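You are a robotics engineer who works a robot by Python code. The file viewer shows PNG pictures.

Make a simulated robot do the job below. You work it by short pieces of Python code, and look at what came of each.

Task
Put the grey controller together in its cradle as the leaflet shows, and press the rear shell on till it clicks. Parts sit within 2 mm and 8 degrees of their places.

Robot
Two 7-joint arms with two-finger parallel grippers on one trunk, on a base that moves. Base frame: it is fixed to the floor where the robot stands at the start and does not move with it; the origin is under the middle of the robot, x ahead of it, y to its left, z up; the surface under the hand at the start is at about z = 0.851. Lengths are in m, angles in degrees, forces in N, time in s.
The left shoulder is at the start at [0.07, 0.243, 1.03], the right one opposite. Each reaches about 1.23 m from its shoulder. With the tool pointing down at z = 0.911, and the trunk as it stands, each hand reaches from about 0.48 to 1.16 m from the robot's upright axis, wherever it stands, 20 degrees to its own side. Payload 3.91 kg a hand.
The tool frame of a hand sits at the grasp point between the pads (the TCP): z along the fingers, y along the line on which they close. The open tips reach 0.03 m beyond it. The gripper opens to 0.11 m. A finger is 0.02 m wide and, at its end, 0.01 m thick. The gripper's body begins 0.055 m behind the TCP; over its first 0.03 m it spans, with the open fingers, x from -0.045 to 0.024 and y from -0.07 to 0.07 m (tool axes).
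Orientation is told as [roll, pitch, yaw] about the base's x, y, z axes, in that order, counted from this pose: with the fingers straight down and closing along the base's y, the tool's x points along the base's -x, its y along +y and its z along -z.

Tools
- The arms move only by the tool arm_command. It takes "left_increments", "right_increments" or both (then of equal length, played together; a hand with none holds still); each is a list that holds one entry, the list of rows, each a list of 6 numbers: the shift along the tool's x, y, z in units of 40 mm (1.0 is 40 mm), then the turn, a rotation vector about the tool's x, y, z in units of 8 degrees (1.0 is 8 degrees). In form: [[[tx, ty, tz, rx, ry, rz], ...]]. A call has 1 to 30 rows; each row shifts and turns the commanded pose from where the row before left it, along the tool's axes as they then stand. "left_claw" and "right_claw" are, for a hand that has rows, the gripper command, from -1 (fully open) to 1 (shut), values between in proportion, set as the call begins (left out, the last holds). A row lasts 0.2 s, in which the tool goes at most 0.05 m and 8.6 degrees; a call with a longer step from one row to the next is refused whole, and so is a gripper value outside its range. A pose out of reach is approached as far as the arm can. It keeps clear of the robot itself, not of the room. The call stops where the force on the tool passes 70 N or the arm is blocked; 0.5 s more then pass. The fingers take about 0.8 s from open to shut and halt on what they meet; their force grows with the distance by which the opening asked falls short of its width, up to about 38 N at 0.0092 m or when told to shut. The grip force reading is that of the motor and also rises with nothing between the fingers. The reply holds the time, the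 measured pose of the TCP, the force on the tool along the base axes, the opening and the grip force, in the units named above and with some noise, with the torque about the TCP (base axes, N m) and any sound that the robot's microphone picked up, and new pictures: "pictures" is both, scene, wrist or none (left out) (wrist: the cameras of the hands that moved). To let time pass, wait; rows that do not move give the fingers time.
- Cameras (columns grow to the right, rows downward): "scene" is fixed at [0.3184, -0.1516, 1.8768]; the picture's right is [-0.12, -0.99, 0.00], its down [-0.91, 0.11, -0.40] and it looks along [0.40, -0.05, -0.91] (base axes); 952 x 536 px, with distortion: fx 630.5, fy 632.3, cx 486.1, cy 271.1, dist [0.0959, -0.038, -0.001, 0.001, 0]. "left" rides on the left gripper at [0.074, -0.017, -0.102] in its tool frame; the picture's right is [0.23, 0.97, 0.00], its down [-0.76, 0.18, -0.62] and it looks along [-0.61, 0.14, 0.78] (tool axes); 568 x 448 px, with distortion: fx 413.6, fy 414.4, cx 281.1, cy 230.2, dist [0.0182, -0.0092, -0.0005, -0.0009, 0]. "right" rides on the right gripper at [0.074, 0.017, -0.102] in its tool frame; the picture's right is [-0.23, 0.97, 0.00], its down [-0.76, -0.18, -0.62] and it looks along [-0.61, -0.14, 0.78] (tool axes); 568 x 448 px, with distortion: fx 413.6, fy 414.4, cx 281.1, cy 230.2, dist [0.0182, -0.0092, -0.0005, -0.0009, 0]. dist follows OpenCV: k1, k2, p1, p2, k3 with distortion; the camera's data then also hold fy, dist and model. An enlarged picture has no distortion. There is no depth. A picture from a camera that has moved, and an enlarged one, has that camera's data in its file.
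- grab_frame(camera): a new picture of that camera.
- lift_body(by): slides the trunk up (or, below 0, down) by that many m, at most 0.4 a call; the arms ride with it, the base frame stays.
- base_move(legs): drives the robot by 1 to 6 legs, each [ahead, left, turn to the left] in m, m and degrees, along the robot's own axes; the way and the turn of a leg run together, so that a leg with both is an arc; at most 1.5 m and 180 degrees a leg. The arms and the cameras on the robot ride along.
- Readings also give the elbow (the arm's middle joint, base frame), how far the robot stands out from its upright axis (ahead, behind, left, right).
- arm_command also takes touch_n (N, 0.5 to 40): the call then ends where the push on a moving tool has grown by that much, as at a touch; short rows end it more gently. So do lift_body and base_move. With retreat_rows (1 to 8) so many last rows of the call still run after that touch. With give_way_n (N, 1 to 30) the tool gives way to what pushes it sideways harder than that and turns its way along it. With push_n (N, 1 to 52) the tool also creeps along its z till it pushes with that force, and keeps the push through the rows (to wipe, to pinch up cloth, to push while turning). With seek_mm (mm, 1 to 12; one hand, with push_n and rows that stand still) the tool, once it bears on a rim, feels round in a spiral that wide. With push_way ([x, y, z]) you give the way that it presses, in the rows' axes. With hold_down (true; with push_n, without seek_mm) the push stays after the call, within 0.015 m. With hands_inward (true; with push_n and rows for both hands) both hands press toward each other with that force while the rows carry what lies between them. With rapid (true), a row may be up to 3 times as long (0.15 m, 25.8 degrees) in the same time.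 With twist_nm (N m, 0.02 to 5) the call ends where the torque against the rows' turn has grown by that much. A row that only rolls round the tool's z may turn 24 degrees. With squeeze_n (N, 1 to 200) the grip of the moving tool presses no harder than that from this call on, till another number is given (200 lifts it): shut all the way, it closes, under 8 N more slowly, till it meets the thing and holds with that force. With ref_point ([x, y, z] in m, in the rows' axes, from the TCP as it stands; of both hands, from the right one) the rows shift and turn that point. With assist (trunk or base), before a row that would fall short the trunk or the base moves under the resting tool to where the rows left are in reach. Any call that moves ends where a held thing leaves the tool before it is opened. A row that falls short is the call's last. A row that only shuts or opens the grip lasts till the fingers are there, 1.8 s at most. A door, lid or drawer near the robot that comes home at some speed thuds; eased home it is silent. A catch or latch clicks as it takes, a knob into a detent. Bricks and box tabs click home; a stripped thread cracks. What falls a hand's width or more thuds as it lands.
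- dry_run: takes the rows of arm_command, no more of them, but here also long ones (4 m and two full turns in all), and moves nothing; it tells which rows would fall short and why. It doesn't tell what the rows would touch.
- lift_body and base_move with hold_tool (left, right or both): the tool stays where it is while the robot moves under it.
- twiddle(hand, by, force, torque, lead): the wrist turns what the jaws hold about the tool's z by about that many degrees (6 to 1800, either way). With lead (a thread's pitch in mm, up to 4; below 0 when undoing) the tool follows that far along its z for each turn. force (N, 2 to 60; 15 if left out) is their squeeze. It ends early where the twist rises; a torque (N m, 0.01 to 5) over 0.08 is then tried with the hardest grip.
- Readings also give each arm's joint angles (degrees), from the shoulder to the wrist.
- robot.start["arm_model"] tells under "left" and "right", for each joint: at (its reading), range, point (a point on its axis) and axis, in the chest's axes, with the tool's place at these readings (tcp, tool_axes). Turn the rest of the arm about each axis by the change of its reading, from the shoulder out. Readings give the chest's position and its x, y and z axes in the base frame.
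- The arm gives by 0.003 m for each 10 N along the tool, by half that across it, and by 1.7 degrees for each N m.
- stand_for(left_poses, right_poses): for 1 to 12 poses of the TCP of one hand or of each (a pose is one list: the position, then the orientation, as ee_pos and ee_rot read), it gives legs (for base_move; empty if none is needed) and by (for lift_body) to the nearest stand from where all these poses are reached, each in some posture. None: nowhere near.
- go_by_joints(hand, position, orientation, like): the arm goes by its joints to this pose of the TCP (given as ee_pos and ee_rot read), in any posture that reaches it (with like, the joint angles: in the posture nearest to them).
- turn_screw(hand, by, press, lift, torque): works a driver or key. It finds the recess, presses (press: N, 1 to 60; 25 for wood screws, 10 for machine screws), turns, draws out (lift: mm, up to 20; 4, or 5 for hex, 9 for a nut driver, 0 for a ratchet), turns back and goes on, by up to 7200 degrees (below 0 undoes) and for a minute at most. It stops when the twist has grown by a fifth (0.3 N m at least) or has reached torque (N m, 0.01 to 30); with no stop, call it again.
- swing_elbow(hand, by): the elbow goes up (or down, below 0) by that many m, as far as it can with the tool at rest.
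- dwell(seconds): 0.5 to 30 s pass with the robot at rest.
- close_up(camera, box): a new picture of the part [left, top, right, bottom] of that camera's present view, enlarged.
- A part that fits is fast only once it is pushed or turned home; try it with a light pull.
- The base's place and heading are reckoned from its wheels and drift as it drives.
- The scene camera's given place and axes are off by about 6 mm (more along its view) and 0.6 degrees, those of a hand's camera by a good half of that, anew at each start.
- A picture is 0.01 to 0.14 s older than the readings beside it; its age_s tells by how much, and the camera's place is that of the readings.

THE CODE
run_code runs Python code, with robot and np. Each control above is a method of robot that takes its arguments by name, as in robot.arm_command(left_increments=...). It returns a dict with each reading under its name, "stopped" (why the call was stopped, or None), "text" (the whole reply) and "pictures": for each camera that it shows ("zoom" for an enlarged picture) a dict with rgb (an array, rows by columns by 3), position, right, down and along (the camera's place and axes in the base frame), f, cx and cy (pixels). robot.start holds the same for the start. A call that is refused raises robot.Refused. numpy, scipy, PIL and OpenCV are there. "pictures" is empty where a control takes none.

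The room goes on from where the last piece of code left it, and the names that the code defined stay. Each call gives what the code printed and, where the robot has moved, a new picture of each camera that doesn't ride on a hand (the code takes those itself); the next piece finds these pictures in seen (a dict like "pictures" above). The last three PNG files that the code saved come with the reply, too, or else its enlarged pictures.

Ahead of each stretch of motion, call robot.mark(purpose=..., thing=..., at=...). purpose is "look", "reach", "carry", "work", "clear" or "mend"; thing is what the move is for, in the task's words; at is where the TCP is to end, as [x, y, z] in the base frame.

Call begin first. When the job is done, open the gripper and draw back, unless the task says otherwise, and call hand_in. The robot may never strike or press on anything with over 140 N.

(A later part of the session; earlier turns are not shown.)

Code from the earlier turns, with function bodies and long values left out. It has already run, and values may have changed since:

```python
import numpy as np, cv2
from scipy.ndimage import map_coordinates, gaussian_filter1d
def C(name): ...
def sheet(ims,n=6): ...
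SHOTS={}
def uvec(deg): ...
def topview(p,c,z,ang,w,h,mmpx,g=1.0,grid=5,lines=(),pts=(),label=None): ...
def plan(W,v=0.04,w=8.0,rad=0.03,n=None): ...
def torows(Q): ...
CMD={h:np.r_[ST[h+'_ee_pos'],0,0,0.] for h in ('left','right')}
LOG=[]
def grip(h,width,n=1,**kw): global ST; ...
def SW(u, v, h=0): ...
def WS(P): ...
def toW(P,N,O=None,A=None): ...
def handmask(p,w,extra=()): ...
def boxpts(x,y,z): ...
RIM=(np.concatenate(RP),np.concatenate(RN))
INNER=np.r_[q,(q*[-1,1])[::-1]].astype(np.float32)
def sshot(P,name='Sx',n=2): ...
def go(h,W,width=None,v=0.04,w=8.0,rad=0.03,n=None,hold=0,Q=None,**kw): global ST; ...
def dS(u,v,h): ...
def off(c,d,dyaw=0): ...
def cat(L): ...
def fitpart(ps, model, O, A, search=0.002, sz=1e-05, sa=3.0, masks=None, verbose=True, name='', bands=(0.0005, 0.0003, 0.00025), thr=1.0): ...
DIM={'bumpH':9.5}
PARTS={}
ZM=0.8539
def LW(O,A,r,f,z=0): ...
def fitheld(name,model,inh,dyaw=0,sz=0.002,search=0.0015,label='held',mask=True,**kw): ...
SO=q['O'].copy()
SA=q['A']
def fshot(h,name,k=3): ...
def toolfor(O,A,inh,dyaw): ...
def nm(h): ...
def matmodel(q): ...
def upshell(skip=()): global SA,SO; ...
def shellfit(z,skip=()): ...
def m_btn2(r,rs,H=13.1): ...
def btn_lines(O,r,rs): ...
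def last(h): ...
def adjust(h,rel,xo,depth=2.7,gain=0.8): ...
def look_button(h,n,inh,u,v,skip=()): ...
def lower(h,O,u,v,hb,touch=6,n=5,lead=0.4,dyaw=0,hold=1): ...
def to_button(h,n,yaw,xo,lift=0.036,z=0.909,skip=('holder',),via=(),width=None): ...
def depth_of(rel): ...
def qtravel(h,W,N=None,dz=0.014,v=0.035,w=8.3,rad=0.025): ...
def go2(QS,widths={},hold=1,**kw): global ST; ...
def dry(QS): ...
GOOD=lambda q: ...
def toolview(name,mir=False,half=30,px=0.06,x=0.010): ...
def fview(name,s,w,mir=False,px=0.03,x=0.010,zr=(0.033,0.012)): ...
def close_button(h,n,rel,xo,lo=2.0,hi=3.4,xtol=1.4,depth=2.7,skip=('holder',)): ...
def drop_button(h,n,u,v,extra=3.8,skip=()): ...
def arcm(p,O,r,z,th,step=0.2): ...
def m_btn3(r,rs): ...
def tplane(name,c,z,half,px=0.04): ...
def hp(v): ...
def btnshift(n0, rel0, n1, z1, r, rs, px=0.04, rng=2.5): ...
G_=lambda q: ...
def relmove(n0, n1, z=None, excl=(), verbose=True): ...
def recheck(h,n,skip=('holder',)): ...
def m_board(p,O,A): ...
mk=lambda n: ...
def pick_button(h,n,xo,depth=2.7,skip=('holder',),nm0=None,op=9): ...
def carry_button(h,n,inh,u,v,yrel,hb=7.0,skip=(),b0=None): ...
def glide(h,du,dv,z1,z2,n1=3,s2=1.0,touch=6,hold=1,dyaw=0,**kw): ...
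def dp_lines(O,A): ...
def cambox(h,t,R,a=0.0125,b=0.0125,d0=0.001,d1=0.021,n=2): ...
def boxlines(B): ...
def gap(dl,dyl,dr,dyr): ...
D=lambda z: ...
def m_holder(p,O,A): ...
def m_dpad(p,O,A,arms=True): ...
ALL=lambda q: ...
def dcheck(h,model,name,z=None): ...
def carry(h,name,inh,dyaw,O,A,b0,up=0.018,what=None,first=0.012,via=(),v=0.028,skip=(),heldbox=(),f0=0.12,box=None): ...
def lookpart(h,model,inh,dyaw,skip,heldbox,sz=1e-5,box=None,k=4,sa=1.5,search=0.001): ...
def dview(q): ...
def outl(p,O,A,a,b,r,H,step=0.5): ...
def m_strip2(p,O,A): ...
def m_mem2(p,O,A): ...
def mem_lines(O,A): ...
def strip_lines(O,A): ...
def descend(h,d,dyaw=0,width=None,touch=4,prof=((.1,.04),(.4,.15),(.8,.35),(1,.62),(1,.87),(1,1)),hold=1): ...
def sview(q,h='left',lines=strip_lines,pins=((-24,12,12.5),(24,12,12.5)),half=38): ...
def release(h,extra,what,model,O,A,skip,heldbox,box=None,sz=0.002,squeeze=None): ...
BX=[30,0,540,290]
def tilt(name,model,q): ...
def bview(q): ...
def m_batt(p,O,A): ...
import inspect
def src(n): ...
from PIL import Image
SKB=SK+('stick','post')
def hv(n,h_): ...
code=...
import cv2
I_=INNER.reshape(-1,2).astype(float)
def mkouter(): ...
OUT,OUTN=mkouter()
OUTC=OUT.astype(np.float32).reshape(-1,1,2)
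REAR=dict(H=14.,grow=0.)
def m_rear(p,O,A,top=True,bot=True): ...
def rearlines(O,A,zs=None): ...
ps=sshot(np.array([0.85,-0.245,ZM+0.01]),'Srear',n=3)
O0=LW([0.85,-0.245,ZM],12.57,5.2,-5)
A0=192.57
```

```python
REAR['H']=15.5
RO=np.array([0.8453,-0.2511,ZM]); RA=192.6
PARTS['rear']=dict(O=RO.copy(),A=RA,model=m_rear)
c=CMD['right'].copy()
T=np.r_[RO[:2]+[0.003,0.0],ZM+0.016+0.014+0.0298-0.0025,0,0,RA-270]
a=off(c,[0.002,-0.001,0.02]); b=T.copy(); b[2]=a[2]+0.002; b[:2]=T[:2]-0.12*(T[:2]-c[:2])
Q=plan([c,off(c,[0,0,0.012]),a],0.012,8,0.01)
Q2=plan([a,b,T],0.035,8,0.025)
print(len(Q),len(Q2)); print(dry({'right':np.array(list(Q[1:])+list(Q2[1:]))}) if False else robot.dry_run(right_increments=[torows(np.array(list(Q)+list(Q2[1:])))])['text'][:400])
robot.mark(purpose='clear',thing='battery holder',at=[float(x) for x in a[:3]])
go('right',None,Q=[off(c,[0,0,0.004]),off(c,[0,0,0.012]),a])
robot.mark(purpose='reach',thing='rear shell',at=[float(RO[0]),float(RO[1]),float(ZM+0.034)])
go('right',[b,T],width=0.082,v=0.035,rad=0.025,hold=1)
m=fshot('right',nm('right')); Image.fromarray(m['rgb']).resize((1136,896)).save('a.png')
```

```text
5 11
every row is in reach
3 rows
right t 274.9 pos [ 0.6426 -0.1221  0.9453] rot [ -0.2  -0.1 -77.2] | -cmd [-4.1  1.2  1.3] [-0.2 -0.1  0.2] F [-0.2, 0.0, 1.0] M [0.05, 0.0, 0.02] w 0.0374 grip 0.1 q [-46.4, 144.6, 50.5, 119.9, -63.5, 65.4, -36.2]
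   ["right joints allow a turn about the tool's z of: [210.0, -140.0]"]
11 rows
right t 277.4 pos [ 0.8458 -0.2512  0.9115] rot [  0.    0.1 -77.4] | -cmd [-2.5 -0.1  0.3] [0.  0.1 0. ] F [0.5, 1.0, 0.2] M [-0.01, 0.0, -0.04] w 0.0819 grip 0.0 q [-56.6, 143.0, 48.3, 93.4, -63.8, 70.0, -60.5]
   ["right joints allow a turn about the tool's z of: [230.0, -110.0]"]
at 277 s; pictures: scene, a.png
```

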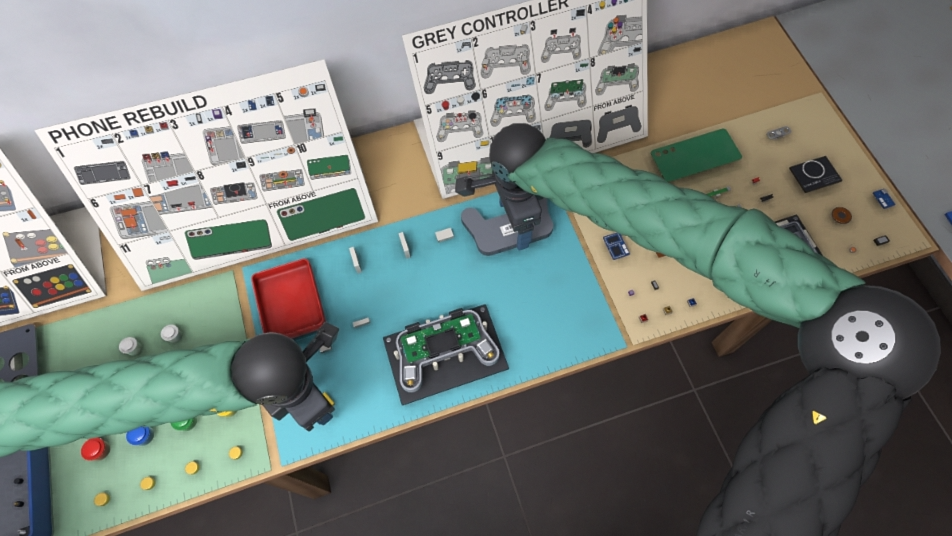

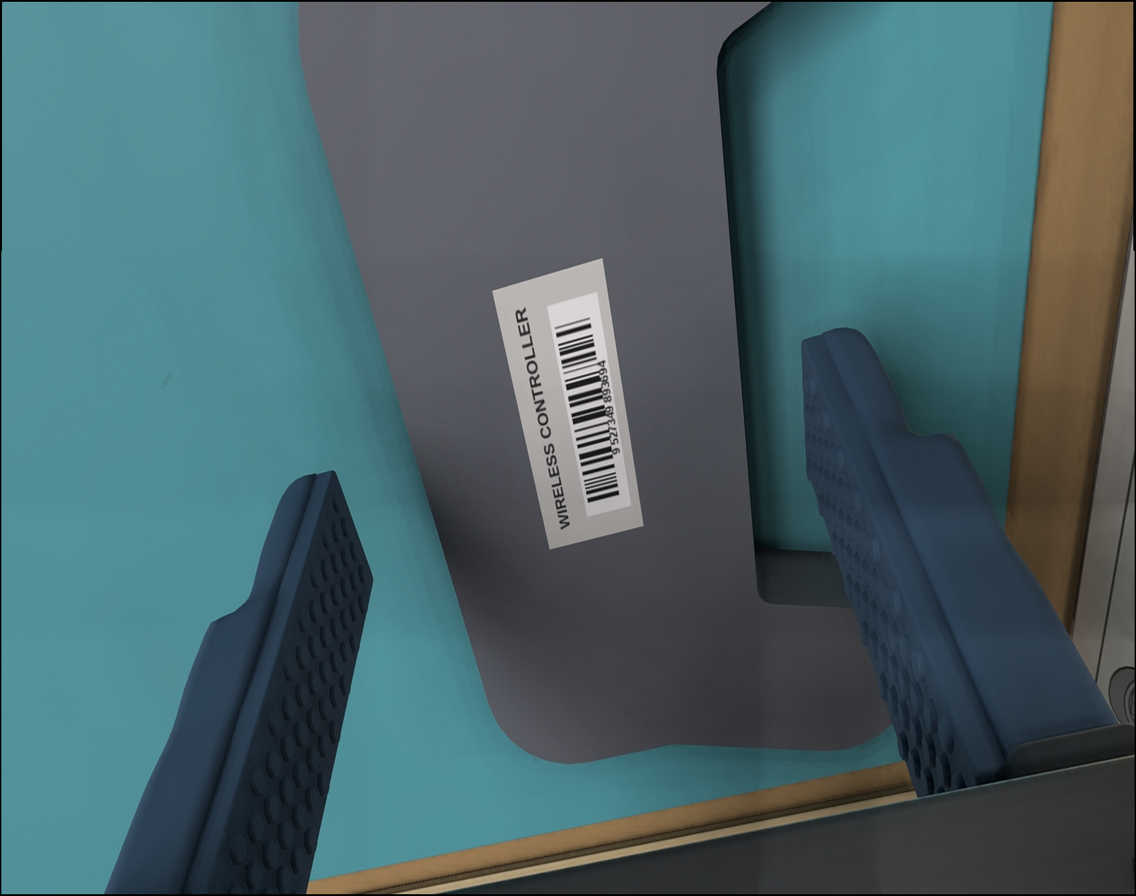

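```python
nR=m['name']
upshell(SKB)
print(SO,SA)
z=robot.close_up(camera='scene',box=[385,290,515,400])['pictures']['zoom']; Image.fromarray(z['rgb']).save('b.png')
DIM['batt']=(22,13,7.5)
qt=dcheck('left',m_batt,'battery'); print(qt['inh'],qt['dyaw'])
Image.fromarray(SHOTS[last('left')]['rgb']).resize((1136,896)).save('a.png')
```

```text
shell O [ 0.64439 -0.10459  0.88424] A 12.85 inl 1086 / 1094 rms 0.028 sd [0.01 0.01 0.01 0.01]
shell moved [-0.23 -0.29  0.  ] -0.45
[ 0.64438736 -0.10458623  0.88423935] 12.851961843664775
L165 score 0.84 inl 243/252 rms 0.023 dd [2.8 1.5 1.1] [ 0.04 -0.05  0.07] sd [0.3  0.24 0.07]
   tool [0.5605 0.102  0.9132] [-0.27 0.41 126.38] -cmd [-0.5  1.2 -1.6] tips at [-219.93  -35.66   -0.85]
battery O [0.56249 0.10175 0.8539 ] A 36.71 inl 192 / 192 rms 0.013 sd [0.01 0.01 0.01 0.05]
   in hand [ 0.97 -1.21 59.31] -89.67  shell [-219.38  -33.95  -30.34] 23.86
[ 0.96925524 -1.21161051 59.3058262 ] -89.67445765088732
at 277 s; pictures: b.png, a.png
```

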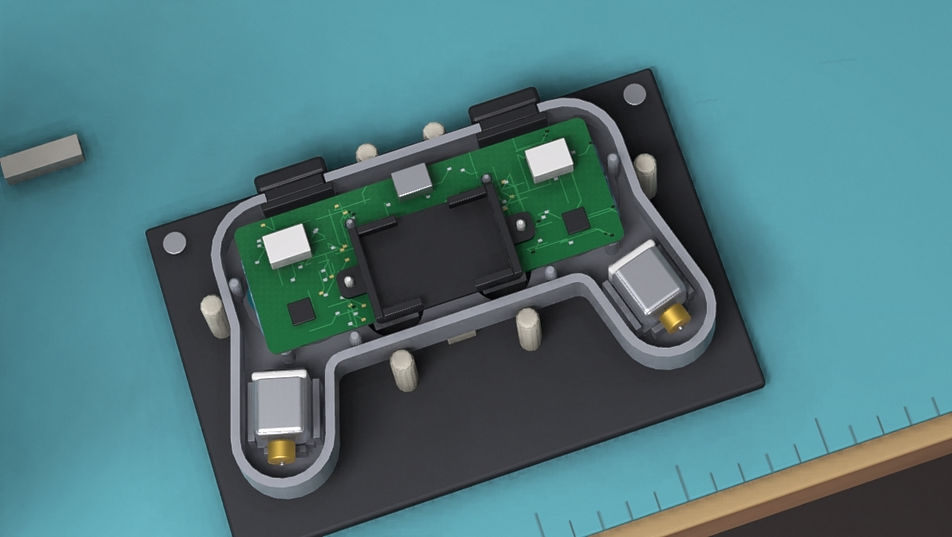

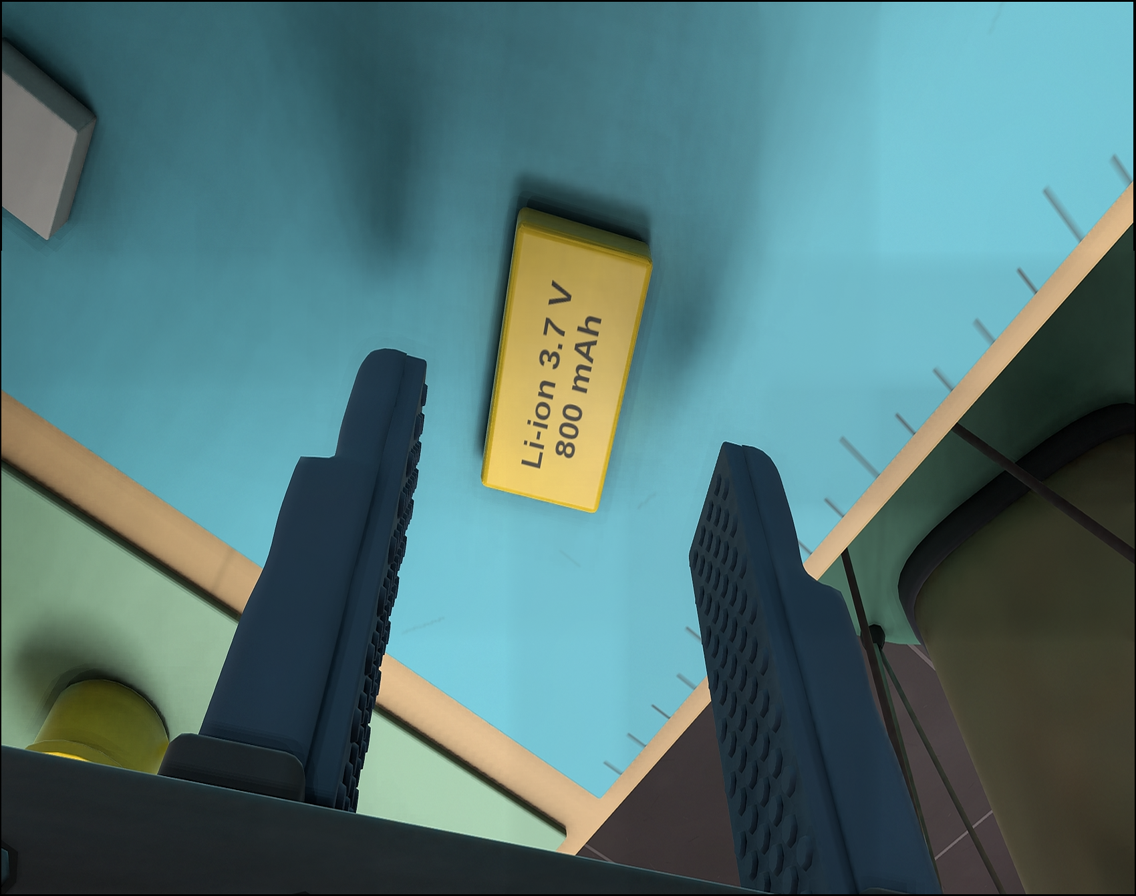

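```python
robot.mark(purpose='reach',thing='battery',at=[0.5625,0.1018,float(ZM+0.0343)])
r=descend('left',[0.0017,-0.0002,-0.0243],dyaw=0.25,width=0.037,touch=None,prof=((.15,.06),(.5,.25),(.85,.55),(1,.8),(1,.95),(1,1)))
qt=dcheck('left',m_batt,'battery'); print(qt['inh'],qt['dyaw']); n_open=last('left')
Image.fromarray(SHOTS[last('left')]['rgb']).resize((1136,896)).save('a.png')
```

```text
7 rows
left t 278.9 pos [0.5643 0.1013 0.8885] rot [0.000e+00 1.000e-01 1.268e+02] | -cmd [ 1.6  0.8 -2. ] [ 0.   0.1 -0.2] F [0.0, -0.4, 0.0] M [-0.01, 0.01, 0.0] w 0.0374 grip 0.0 q [99.4, 44.6, -93.9, 130.3, -83.9, 87.6, 32.1]
   ["left joints allow a turn about the tool's z of: [200.0, -140.0]"]
L166 score 0.81 inl 200/201 rms 0.035 dd [2.8 0.5 0.3] [-0.06 -0.06  0.12] sd [0.28 0.23 0.09]
   tool [0.5635 0.1003 0.8892] [-0.21 0.20 126.85] -cmd [ 0.8 -0.3 -1.3] tips at [-217.68  -33.14  -24.82]
battery O [0.56247 0.10173 0.8539 ] A 36.7 inl 274 / 280 rms 0.032 sd [0.01 0.01 0.01 0.05]
   in hand [-1.91  0.09 35.32] -90.16  shell [-219.37  -33.97  -30.34] 23.85
[-1.90550763  0.09306487 35.31516747] -90.15640644536965
at 279 s; pictures: scene, a.png
```

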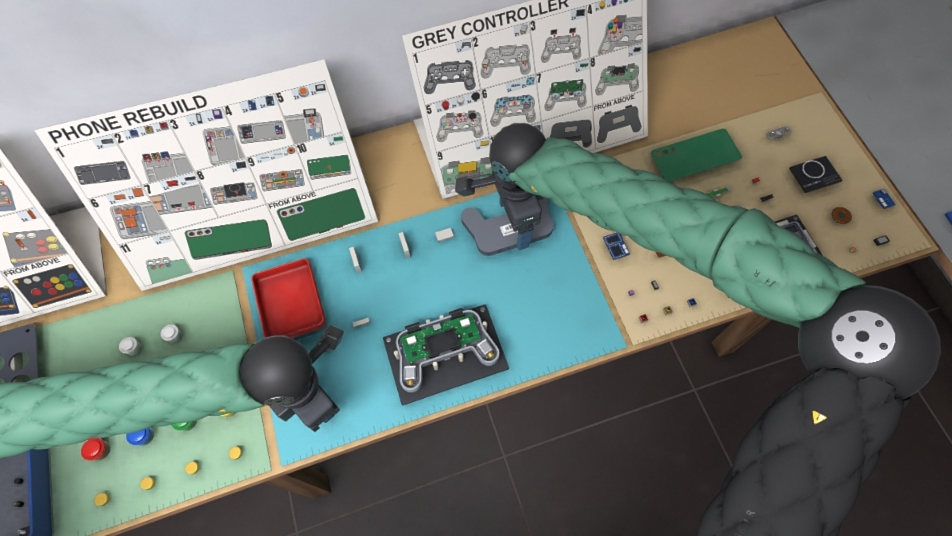

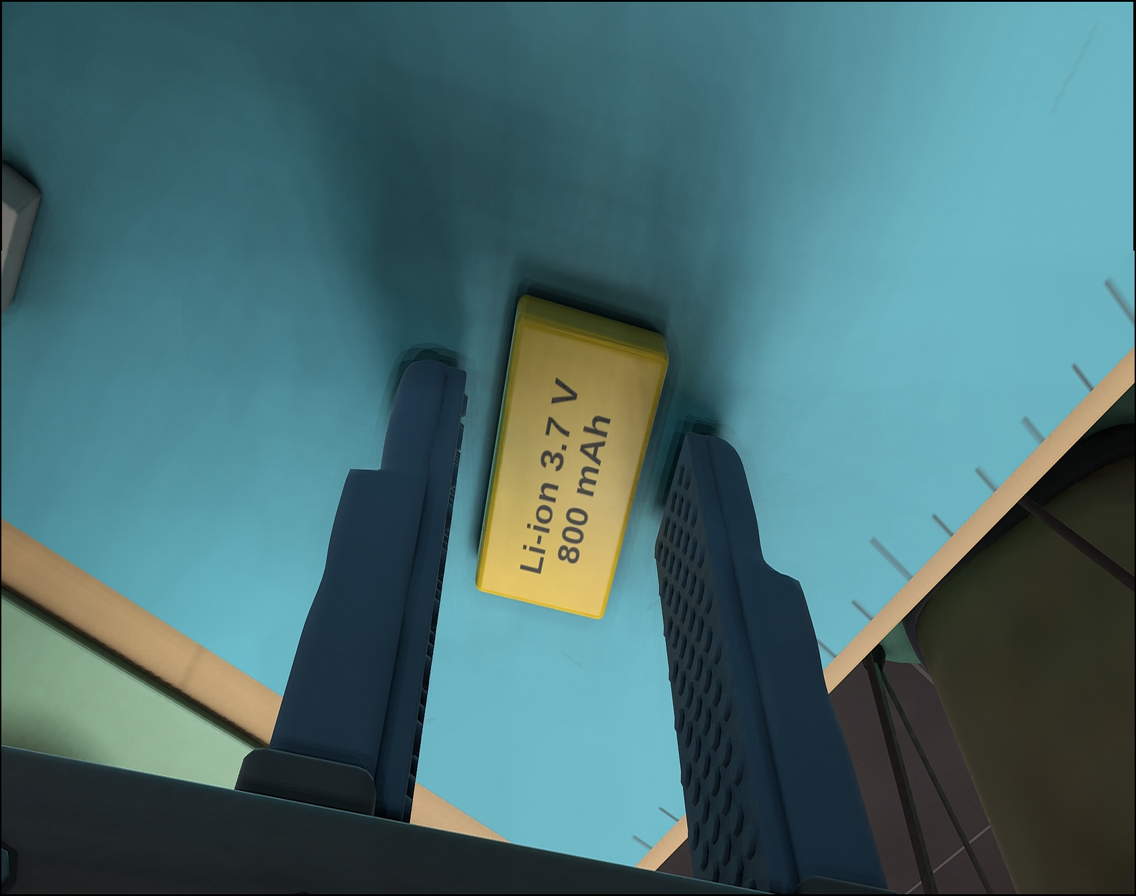

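```python
c=CMD['left'].copy()
go('left',None,Q=[off(c,[-0.0001,0.0002,-0.0012])],hold=1)
qt=dcheck('left',m_batt,'battery'); print(qt['inh'],qt['dyaw']); n_open=last('left')
if 33.3<qt['inh'][2]<34.6:
    grip('left',0.0,n=1,squeeze_n=16)
    qt2=dcheck('left',m_batt,'battery'); print(qt2['inh'],qt2['dyaw'])
Image.fromarray(SHOTS[last('left')]['rgb']).resize((1136,896)).save('a.png')
```

```text
2 rows
left t 280.2 pos [0.5646 0.1001 0.8869] rot [0.000e+00 1.000e-01 1.268e+02] | -cmd [ 2.  -0.6 -2.4] [ 0.   0.1 -0.2] F [0.4, -0.3, 1.1] M [0.0, 0.0, 0.01] w 0.0374 grip 0.0 q [99.3, 44.5, -94.0, 130.3, -84.1, 87.5, 32.2]
   ["left joints allow a turn about the tool's z of: [200.0, -140.0]"]
L167 score 0.80 inl 192/192 rms 0.027 dd [2.5 0.4 1.3] [-0.02  0.07  0.01] sd [0.28 0.31 0.12]
   tool [0.5633 0.0993 0.8876] [-0.12 0.18 126.90] -cmd [ 0.7 -1.5 -1.7] tips at [-216.73  -33.65  -26.43]
battery O [0.56249 0.10175 0.8539 ] A 36.72 inl 192 / 192 rms 0.028 sd [0.02 0.01 0.01 0.06]
   in hand [-2.56 -0.8  33.71] -90.18  shell [-219.38  -33.95  -30.34] 23.87
[-2.55887892 -0.79885329 33.70682916] -90.18206330226846
left t 281.4 pos [0.5642 0.1002 0.8864] rot [-1.000e-01  1.000e-01  1.268e+02] | -cmd [ 1.6 -0.5 -2.9] [-0.1  0.1 -0.2] F [0.7, -0.2, 0.0] M [0.0, 0.02, 0.02] w 0.0251 grip 13.4 q [99.2, 44.5, -94.0, 130.4, -84.3, 87.5, 32.3]
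   ["left joints allow a turn about the tool's z of: [200.0, -140.0]"]
L168 score 0.71 inl 98/145 rms 0.016 dd [ 1.7  1.7 -1.2] [0.01 0.06 0.1 ] sd [0.31 0.29 0.11]
   tool [0.5648 0.0992 0.8895] [-0.24 0.13 126.87] -cmd [ 2.2 -1.6  0.2] tips at [-216.33  -32.13  -24.58]
battery O [0.5625  0.10175 0.8539 ] A 36.7 inl 89 / 154 rms 0.016 sd [0.02 0.02 0.01 0.07]
   in hand [-3.54  0.44 35.55] -90.17  shell [-219.38  -33.94  -30.34] 23.85
[-3.53854114  0.43501821 35.55021644] -90.16751361675352
at 281 s; pictures: scene, a.png
```

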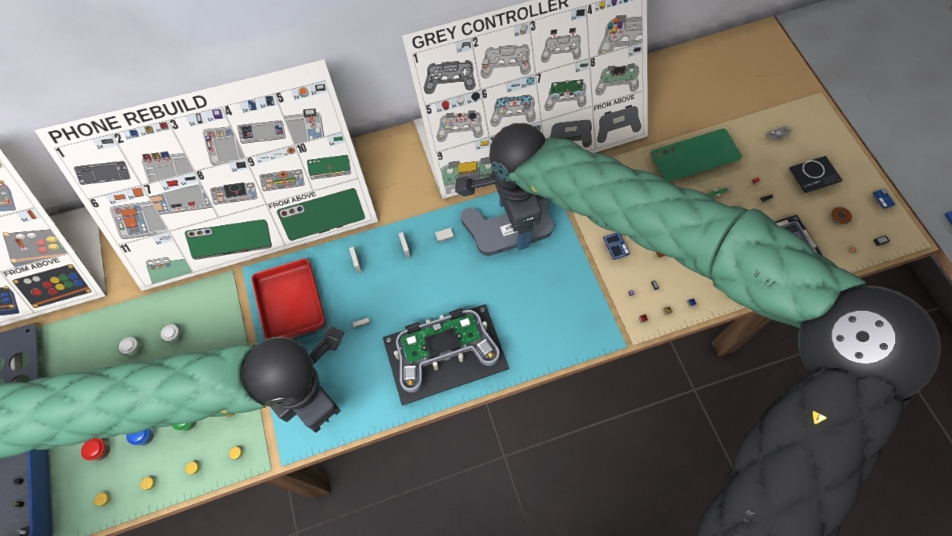

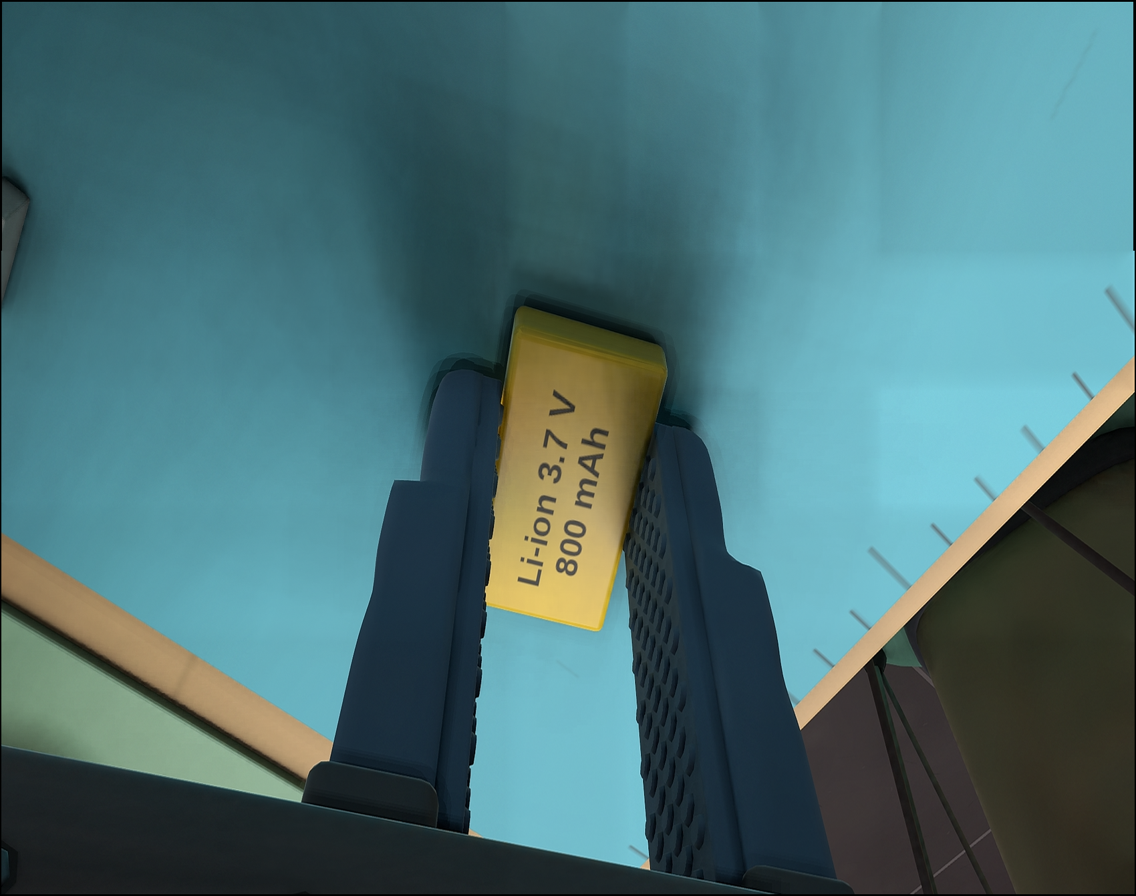

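```python
n=last('left'); SHOTS[n]['dd']=SHOTS[n_open]['dd'].copy()
qB=fitheld(n,m_batt,np.array([-2.5,-0.1,33.7]),-90.15,sz=1e-5,search=0.0008,sa=1)
INB=qB['inh'].copy(); DB=qB['dyaw']
qhs=fitpart(sshot(SW(0,-8,12),'Sh',n=3),m_holder,SW(-0.2,-8,9.6),SA-90,search=0.001,sz=1e-5,sa=1,name='holder',bands=(0.0006,0.0004,0.0004)); print(WS(qhs['O']),qhs['A']-SA)
print(toolfor(SW(-0.2,-8,21),SA,INB,DB))
carry('left','battery',INB,DB,SW(-0.2,-8,21.5),SA,np.array([0.0015,-0.0008,-0.002]),up=0.012,what='battery',f0=0.10)
HBB=[boxpts(((INB[0]-23)/1000,(INB[0]+23)/1000),(-.014,.014),(.025,.0345))]
q=lookpart('left',m_batt,INB,DB,SKB,HBB,box=BX,k=4,search=0.0006)
n=last('left')
Image.fromarray(SHOTS[n]['rgb']).resize((1300,740)).save('a.png')
```

```text
held O [0.56239 0.10115 0.85301] A 36.58 inl 90 / 137 rms 0.014 sd [0.02 0.02 0.01 0.07]
   in hand [-2.76e+00 -2.00e-02  3.37e+01] -90.2  shell [-218.82  -34.18  -31.23] 23.73
holder O [ 0.63644 -0.10574  0.89384] A -77.49 inl 160 / 287 rms 0.049 sd [0.01 0.03 0.01 0.05]
[-0.64562953 -8.00216975  9.60000402] -90.33782727734146
[  0.63714712  -0.10886371   0.93893834   0.           0.
 103.05374552]
13 rows
left t 284.2 pos [ 0.6377 -0.1063  0.9391] rot [-2.000e-01  1.000e-01  1.031e+02] | -cmd [ 2.1  1.8 -2.3] [-0.2  0.1  0. ] F [-0.6, -0.6, 0.7] M [-0.01, -0.01, 0.01] w 0.0251 grip 13.7 q [100.7, 20.1, -90.4, 109.4, -80.3, 89.6, 12.4]
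   ["left joints allow a turn about the tool's z of: [180.0, -200.0]"]
L169 score 0.75 inl 312/324 rms 0.044 dd [2.2 0.  0.5] [ 0.05  0.07 -0.02] sd [0.24 0.17 0.04]
   tool [ 0.637  -0.1081  0.94  ] [-0.21 0.01 103.07] -cmd [ 1.3 -0.1 -1.4] tips at [ 1.83 -7.9  25.99]
   part at [-0.93 -7.88 22.09] yaw-SA 90.22
held O [ 0.63646 -0.10546  0.90633] A 12.99 inl 109 / 128 rms 0.052 sd [0.02 0.02 0.01 0.07]
   in hand [-2.74e+00  2.00e-02  3.37e+01] -90.09  shell [-0.91 -7.92 22.09] 0.14
at 284 s; pictures: scene, a.png
```

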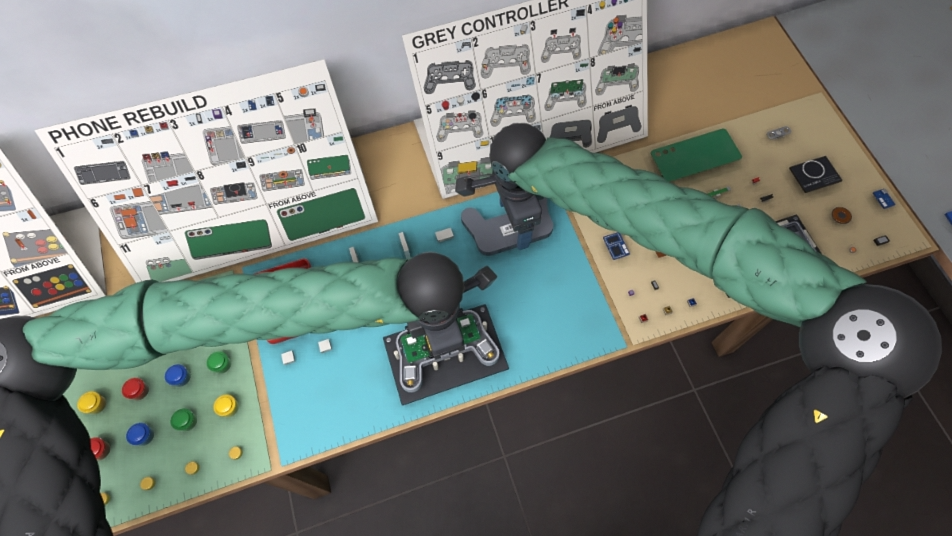

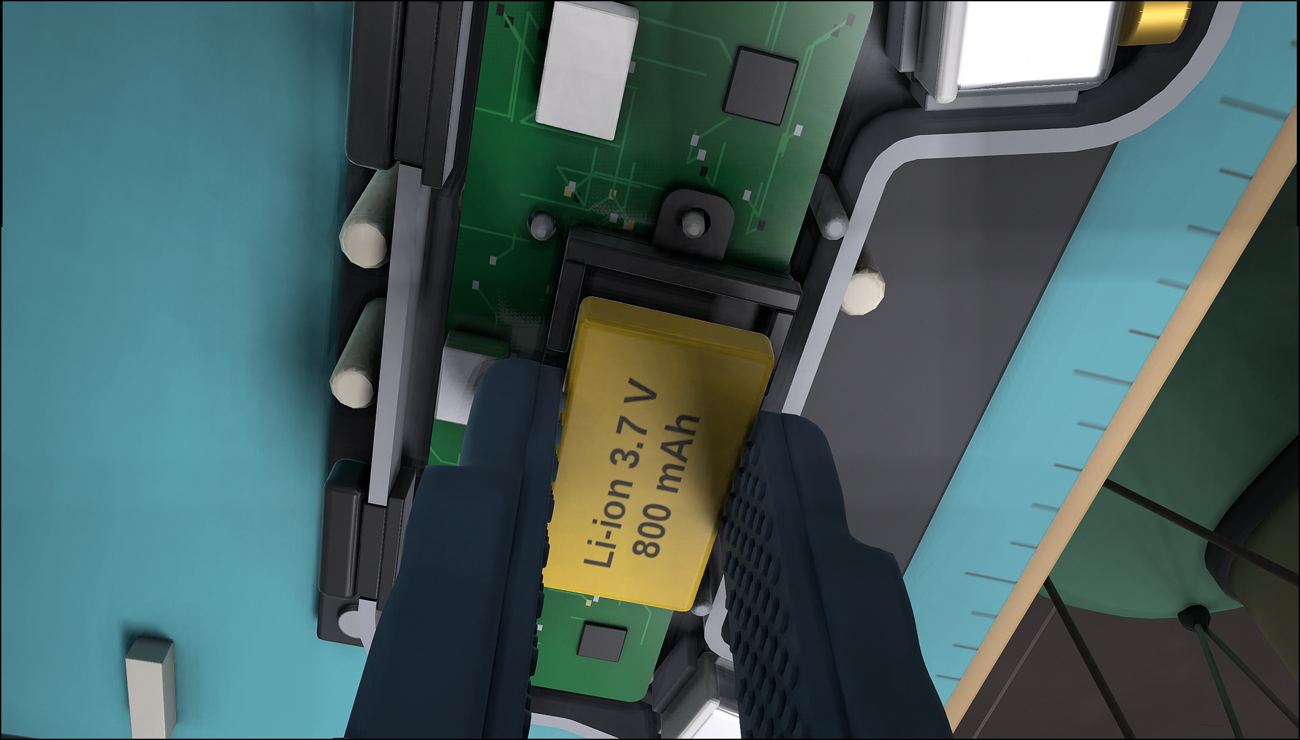

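```python
qq=fitpart(C(n),m_holder,SW(-0.4,-8,9.6),SA-90.35,search=0.0005,sz=1e-5,sa=1,name='holder',masks=[handmask(C(n),0.0251,HBB)]); print(WS(qq['O']),qq['A']-SA)
robot.mark(purpose='carry',thing='battery',at=[float(x) for x in toolfor(SW(-0.4,-8,12.2),SA,INB,DB)[:3]])
r=descend('left',dS(0.35,-0.05,-5.4),dyaw=-0.45,touch=4,prof=((.4,.25),(.8,.55),(1,.85),(1,1)))
q=lookpart('left',m_batt,INB,DB,SKB,HBB,box=BX,k=4,search=0.0006)
n=last('left')
def bv(n,h_):
    L=[np.array([SW(-0.4+a,-8+b,h_) for a,b in ((-22.5,-13.5),(22.5,-13.5),(22.5,13.5),(-22.5,13.5),(-22.5,-13.5))])]
    o=sheet([topview(C(n),SW(18,-8,0)[:2],SW(0,0,h_)[2],SA,40,40,0.06,grid=5,g=0.6),topview(C(n),SW(0,-8,0)[:2],SW(0,0,h_)[2],SA,80,80,0.12,grid=10,g=0.6,lines=L)],2); Image.fromarray(o).save('a.png')
bv(n,15.6)
```

```text
holder O [ 0.63651 -0.10521  0.89384] A -77.54 inl 51 / 74 rms 0.034 sd [0.06 0.02 0.01 0.12]
[-1.14616829 -7.81479944  9.60001478] -90.39640831181603
5 rows
left t 285.4 pos [ 0.6381 -0.1084  0.935 ] rot [-2.000e-01  1.000e-01  1.027e+02] | -cmd [ 2.4  0.  -1. ] [-0.2  0.1  0.1] F [0.7, 0.4, -0.1] M [0.01, 0.02, 0.02] w 0.0251 grip 13.0 q [100.4, 20.0, -90.6, 109.4, -80.6, 89.4, 11.9]
   ["left joints allow a turn about the tool's z of: [180.0, -200.0]"]
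L170 score 0.74 inl 285/294 rms 0.046 dd [ 1.6  0.8 -0.3] [-0.03  0.03 -0.08] sd [0.24 0.26 0.08]
   tool [ 0.6368 -0.1086  0.9353] [-0.20 0.01 102.60] -cmd [ 1.1 -0.2 -0.8] tips at [ 2.19 -8.21 21.24]
   part at [-0.57 -8.16 17.34] yaw-SA 89.75
held O [ 0.63627 -0.10587  0.90158] A 12.49 inl 99 / 119 rms 0.053 sd [0.02 0.02 0.01 0.07]
   in hand [-2.74e+00  1.00e-02  3.37e+01] -90.11  shell [-0.55 -8.2  17.34] -0.37
at 285 s; pictures: scene, a.png
```

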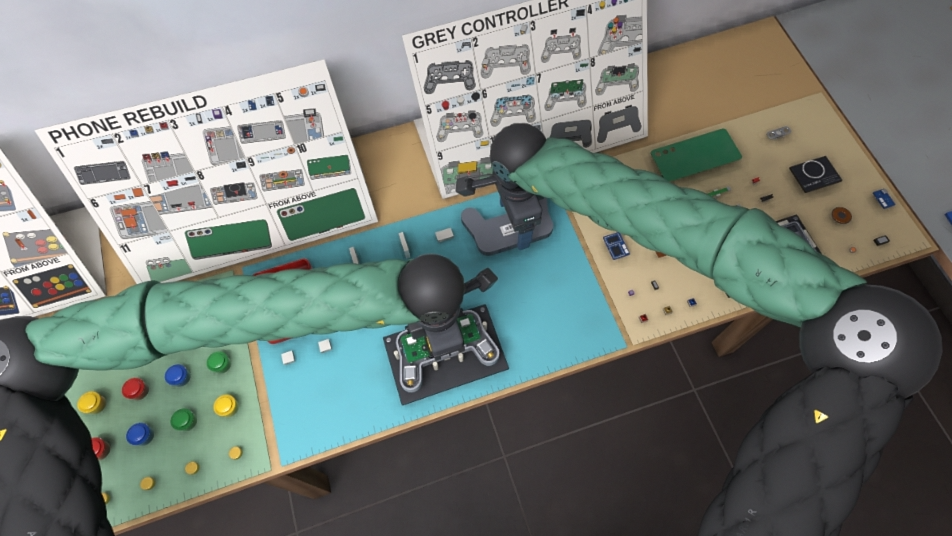

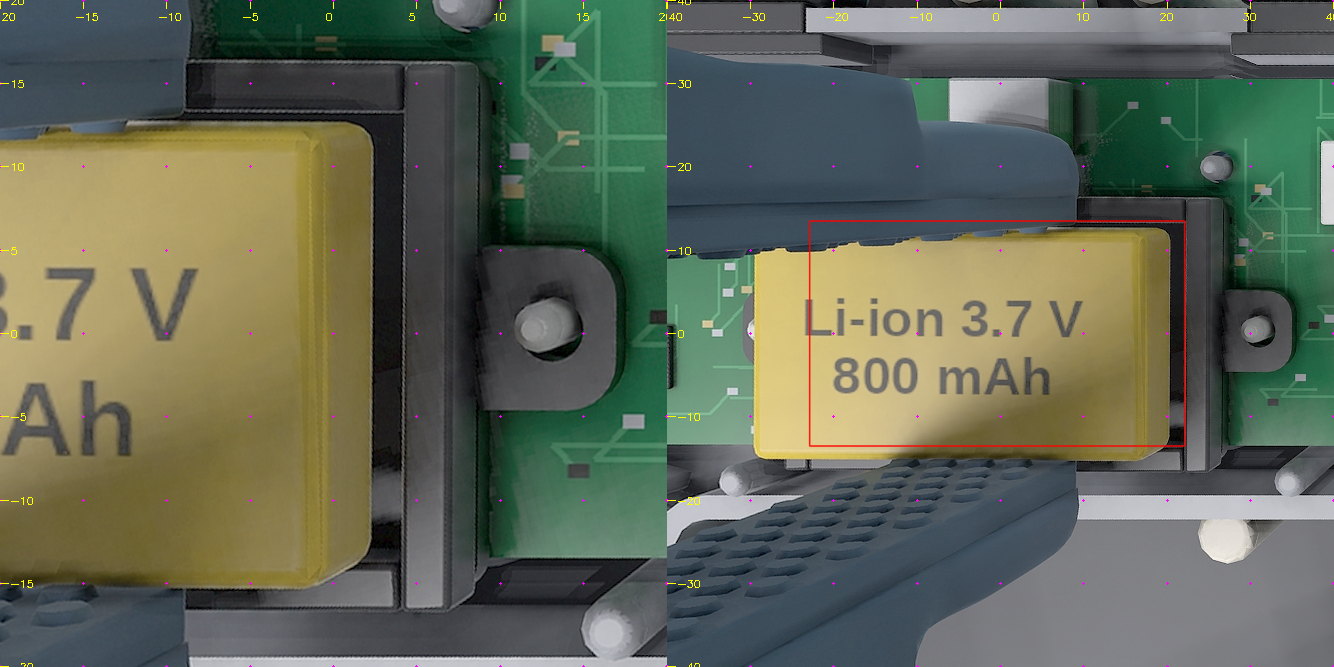

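```python
r=glide('left',0.1,0.0,1.4,3.4,n1=1,s2=1.2,touch=4)
q=lookpart('left',m_batt,INB,DB,SKB,HBB,box=BX,k=4,search=0.0006)
bv(last('left'),15.6)
```

```text
5 rows
left t 286.7 pos [ 0.6382 -0.1077  0.9313] rot [-2.000e-01  1.000e-01  1.027e+02] | -cmd [ 2.5  0.8 -1. ] [-0.2  0.1  0.1] F [0.0, 0.4, -0.1] M [0.0, 0.02, -0.02] w 0.0251 grip 13.2 q [100.2, 20.0, -90.7, 109.4, -80.8, 89.3, 11.9]
   ["left joints allow a turn about the tool's z of: [180.0, -200.0]", 'stopped in row 4 (left hand): the force on the tool changed by as much as was asked; the commanded pose now li']
L171 score 0.76 inl 276/287 rms 0.044 dd [1.9 0.9 0.4] [-0.02  0.03 -0.05] sd [0.23 0.26 0.08]
   tool [ 0.6375 -0.1089  0.9325] [-0.15 -0.04 102.61] -cmd [ 1.8 -0.4  0.2] tips at [ 2.61 -7.62 18.48]
   part at [-0.15 -7.58 14.58] yaw-SA 89.76
held O [ 0.63701 -0.10614  0.89882] A 12.68 inl 100 / 149 rms 0.039 sd [0.02 0.02 0.01 0.07]
   in hand [-2.74 -0.06 33.7 ] -89.93  shell [-0.13 -7.54 14.58] -0.18
at 287 s; pictures: scene, a.png
```

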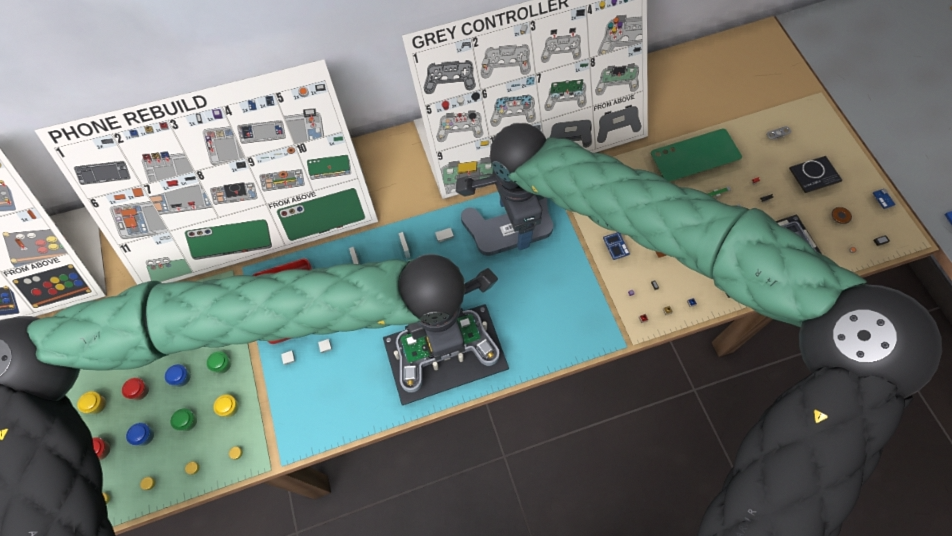

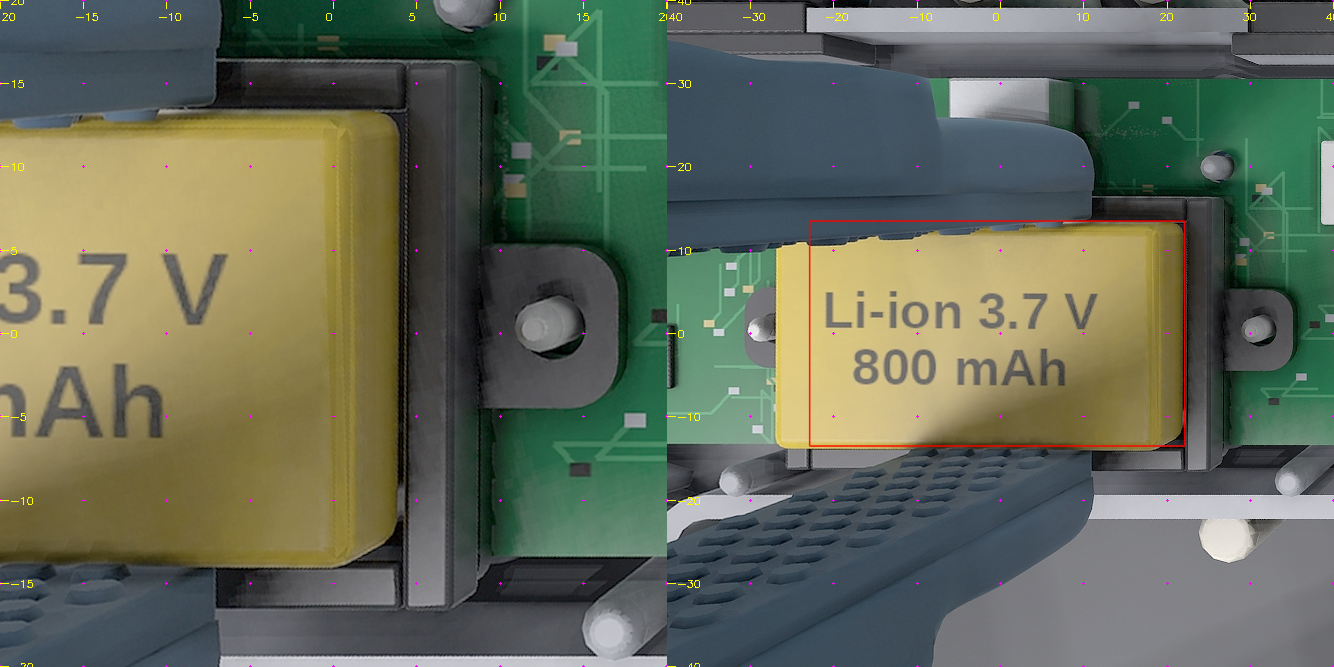

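```python
r=glide('left',-0.05,-0.45,0.4,1.6,n1=1,s2=0.8,touch=5)
q=lookpart('left',m_batt,INB,DB,SKB,HBB,box=BX,k=4,search=0.0006)
bv(last('left'),15.6)
```

```text
4 rows
left t 288.1 pos [ 0.637  -0.1084  0.9332] rot [ -0.2   0.2 102.6] | -cmd [1.3 0.1 0.9] [-0.2  0.2 -0. ] F [0.0, -0.8, 1.7] M [0.0, 0.02, 0.01] w 0.0251 grip 13.0 q [100.3, 20.0, -90.6, 109.4, -80.7, 89.3, 12.0]
   ["left joints allow a turn about the tool's z of: [180.0, -200.0]", 'stopped in row 4 (left hand): the force on the tool changed by as much as was asked; the commanded pose now li']
L172 score 0.75 inl 290/299 rms 0.046 dd [2.5 0.5 1.1] [0.01 0.03 0.09] sd [0.23 0.25 0.07]
   tool [ 0.6362 -0.1094  0.9333] [-0.22 0.08 102.60] -cmd [ 0.5 -0.9  1. ] tips at [ 2.88 -8.95 19.31]
   part at [ 0.13 -8.9  15.41] yaw-SA 89.75
held O [ 0.6357  -0.1067   0.89965] A 12.48 inl 78 / 125 rms 0.014 sd [0.02 0.02 0.01 0.07]
   in hand [-2.76e+00  1.00e-02  3.37e+01] -90.12  shell [ 0.13 -8.94 15.41] -0.37
at 288 s; pictures: scene, a.png
```

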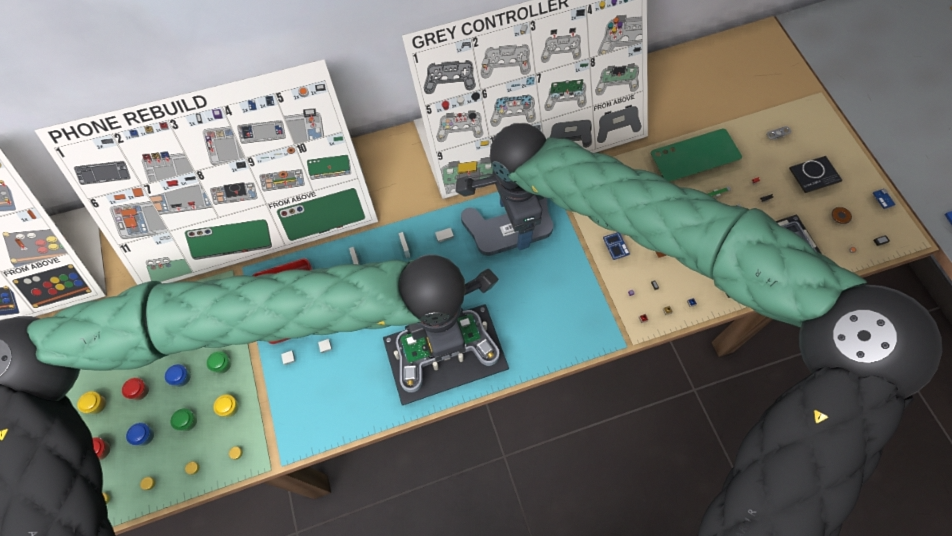

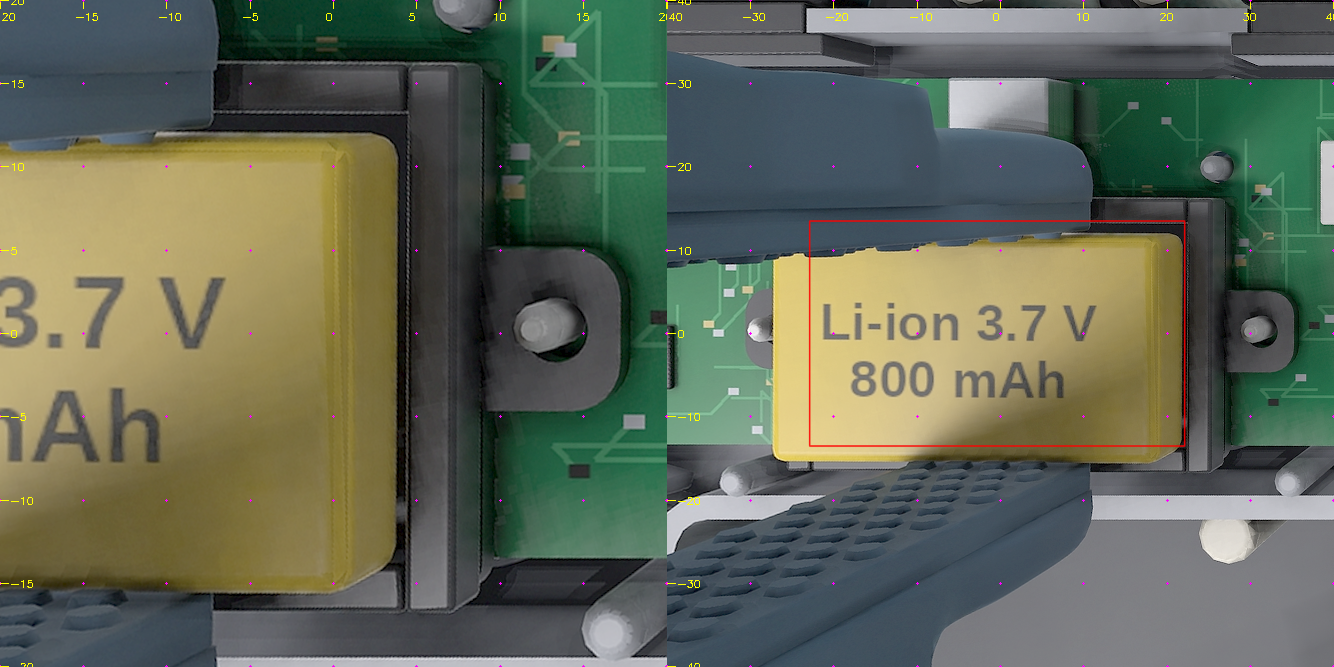

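```python
for h_,c_,r_ in LOG[-3:]:
    print(c_.round(5), r_['stopped']); print([l for l in r_['text'].split('\n') if 'stopped' in l or 'sound' in l or 'force' in l])
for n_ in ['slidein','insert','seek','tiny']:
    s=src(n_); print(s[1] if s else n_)
Image.fromarray(SHOTS[last('left')]['rgb']).resize((1300,740)).save('a.png')
```

```text
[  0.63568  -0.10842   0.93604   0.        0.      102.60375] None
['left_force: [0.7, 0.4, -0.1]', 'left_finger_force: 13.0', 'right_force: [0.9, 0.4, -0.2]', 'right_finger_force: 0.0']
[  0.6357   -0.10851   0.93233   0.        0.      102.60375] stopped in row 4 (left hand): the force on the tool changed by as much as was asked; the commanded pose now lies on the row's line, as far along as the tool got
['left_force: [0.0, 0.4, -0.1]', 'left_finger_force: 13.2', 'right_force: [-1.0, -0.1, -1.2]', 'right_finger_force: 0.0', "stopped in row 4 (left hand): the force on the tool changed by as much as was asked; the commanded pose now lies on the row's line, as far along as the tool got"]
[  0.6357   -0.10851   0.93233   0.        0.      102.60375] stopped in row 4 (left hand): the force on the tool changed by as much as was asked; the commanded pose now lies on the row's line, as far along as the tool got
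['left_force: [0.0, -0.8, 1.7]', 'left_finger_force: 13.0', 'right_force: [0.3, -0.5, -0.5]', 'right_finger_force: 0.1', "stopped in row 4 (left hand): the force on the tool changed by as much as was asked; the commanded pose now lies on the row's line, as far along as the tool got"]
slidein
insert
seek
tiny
at 288 s; pictures: a.png
```

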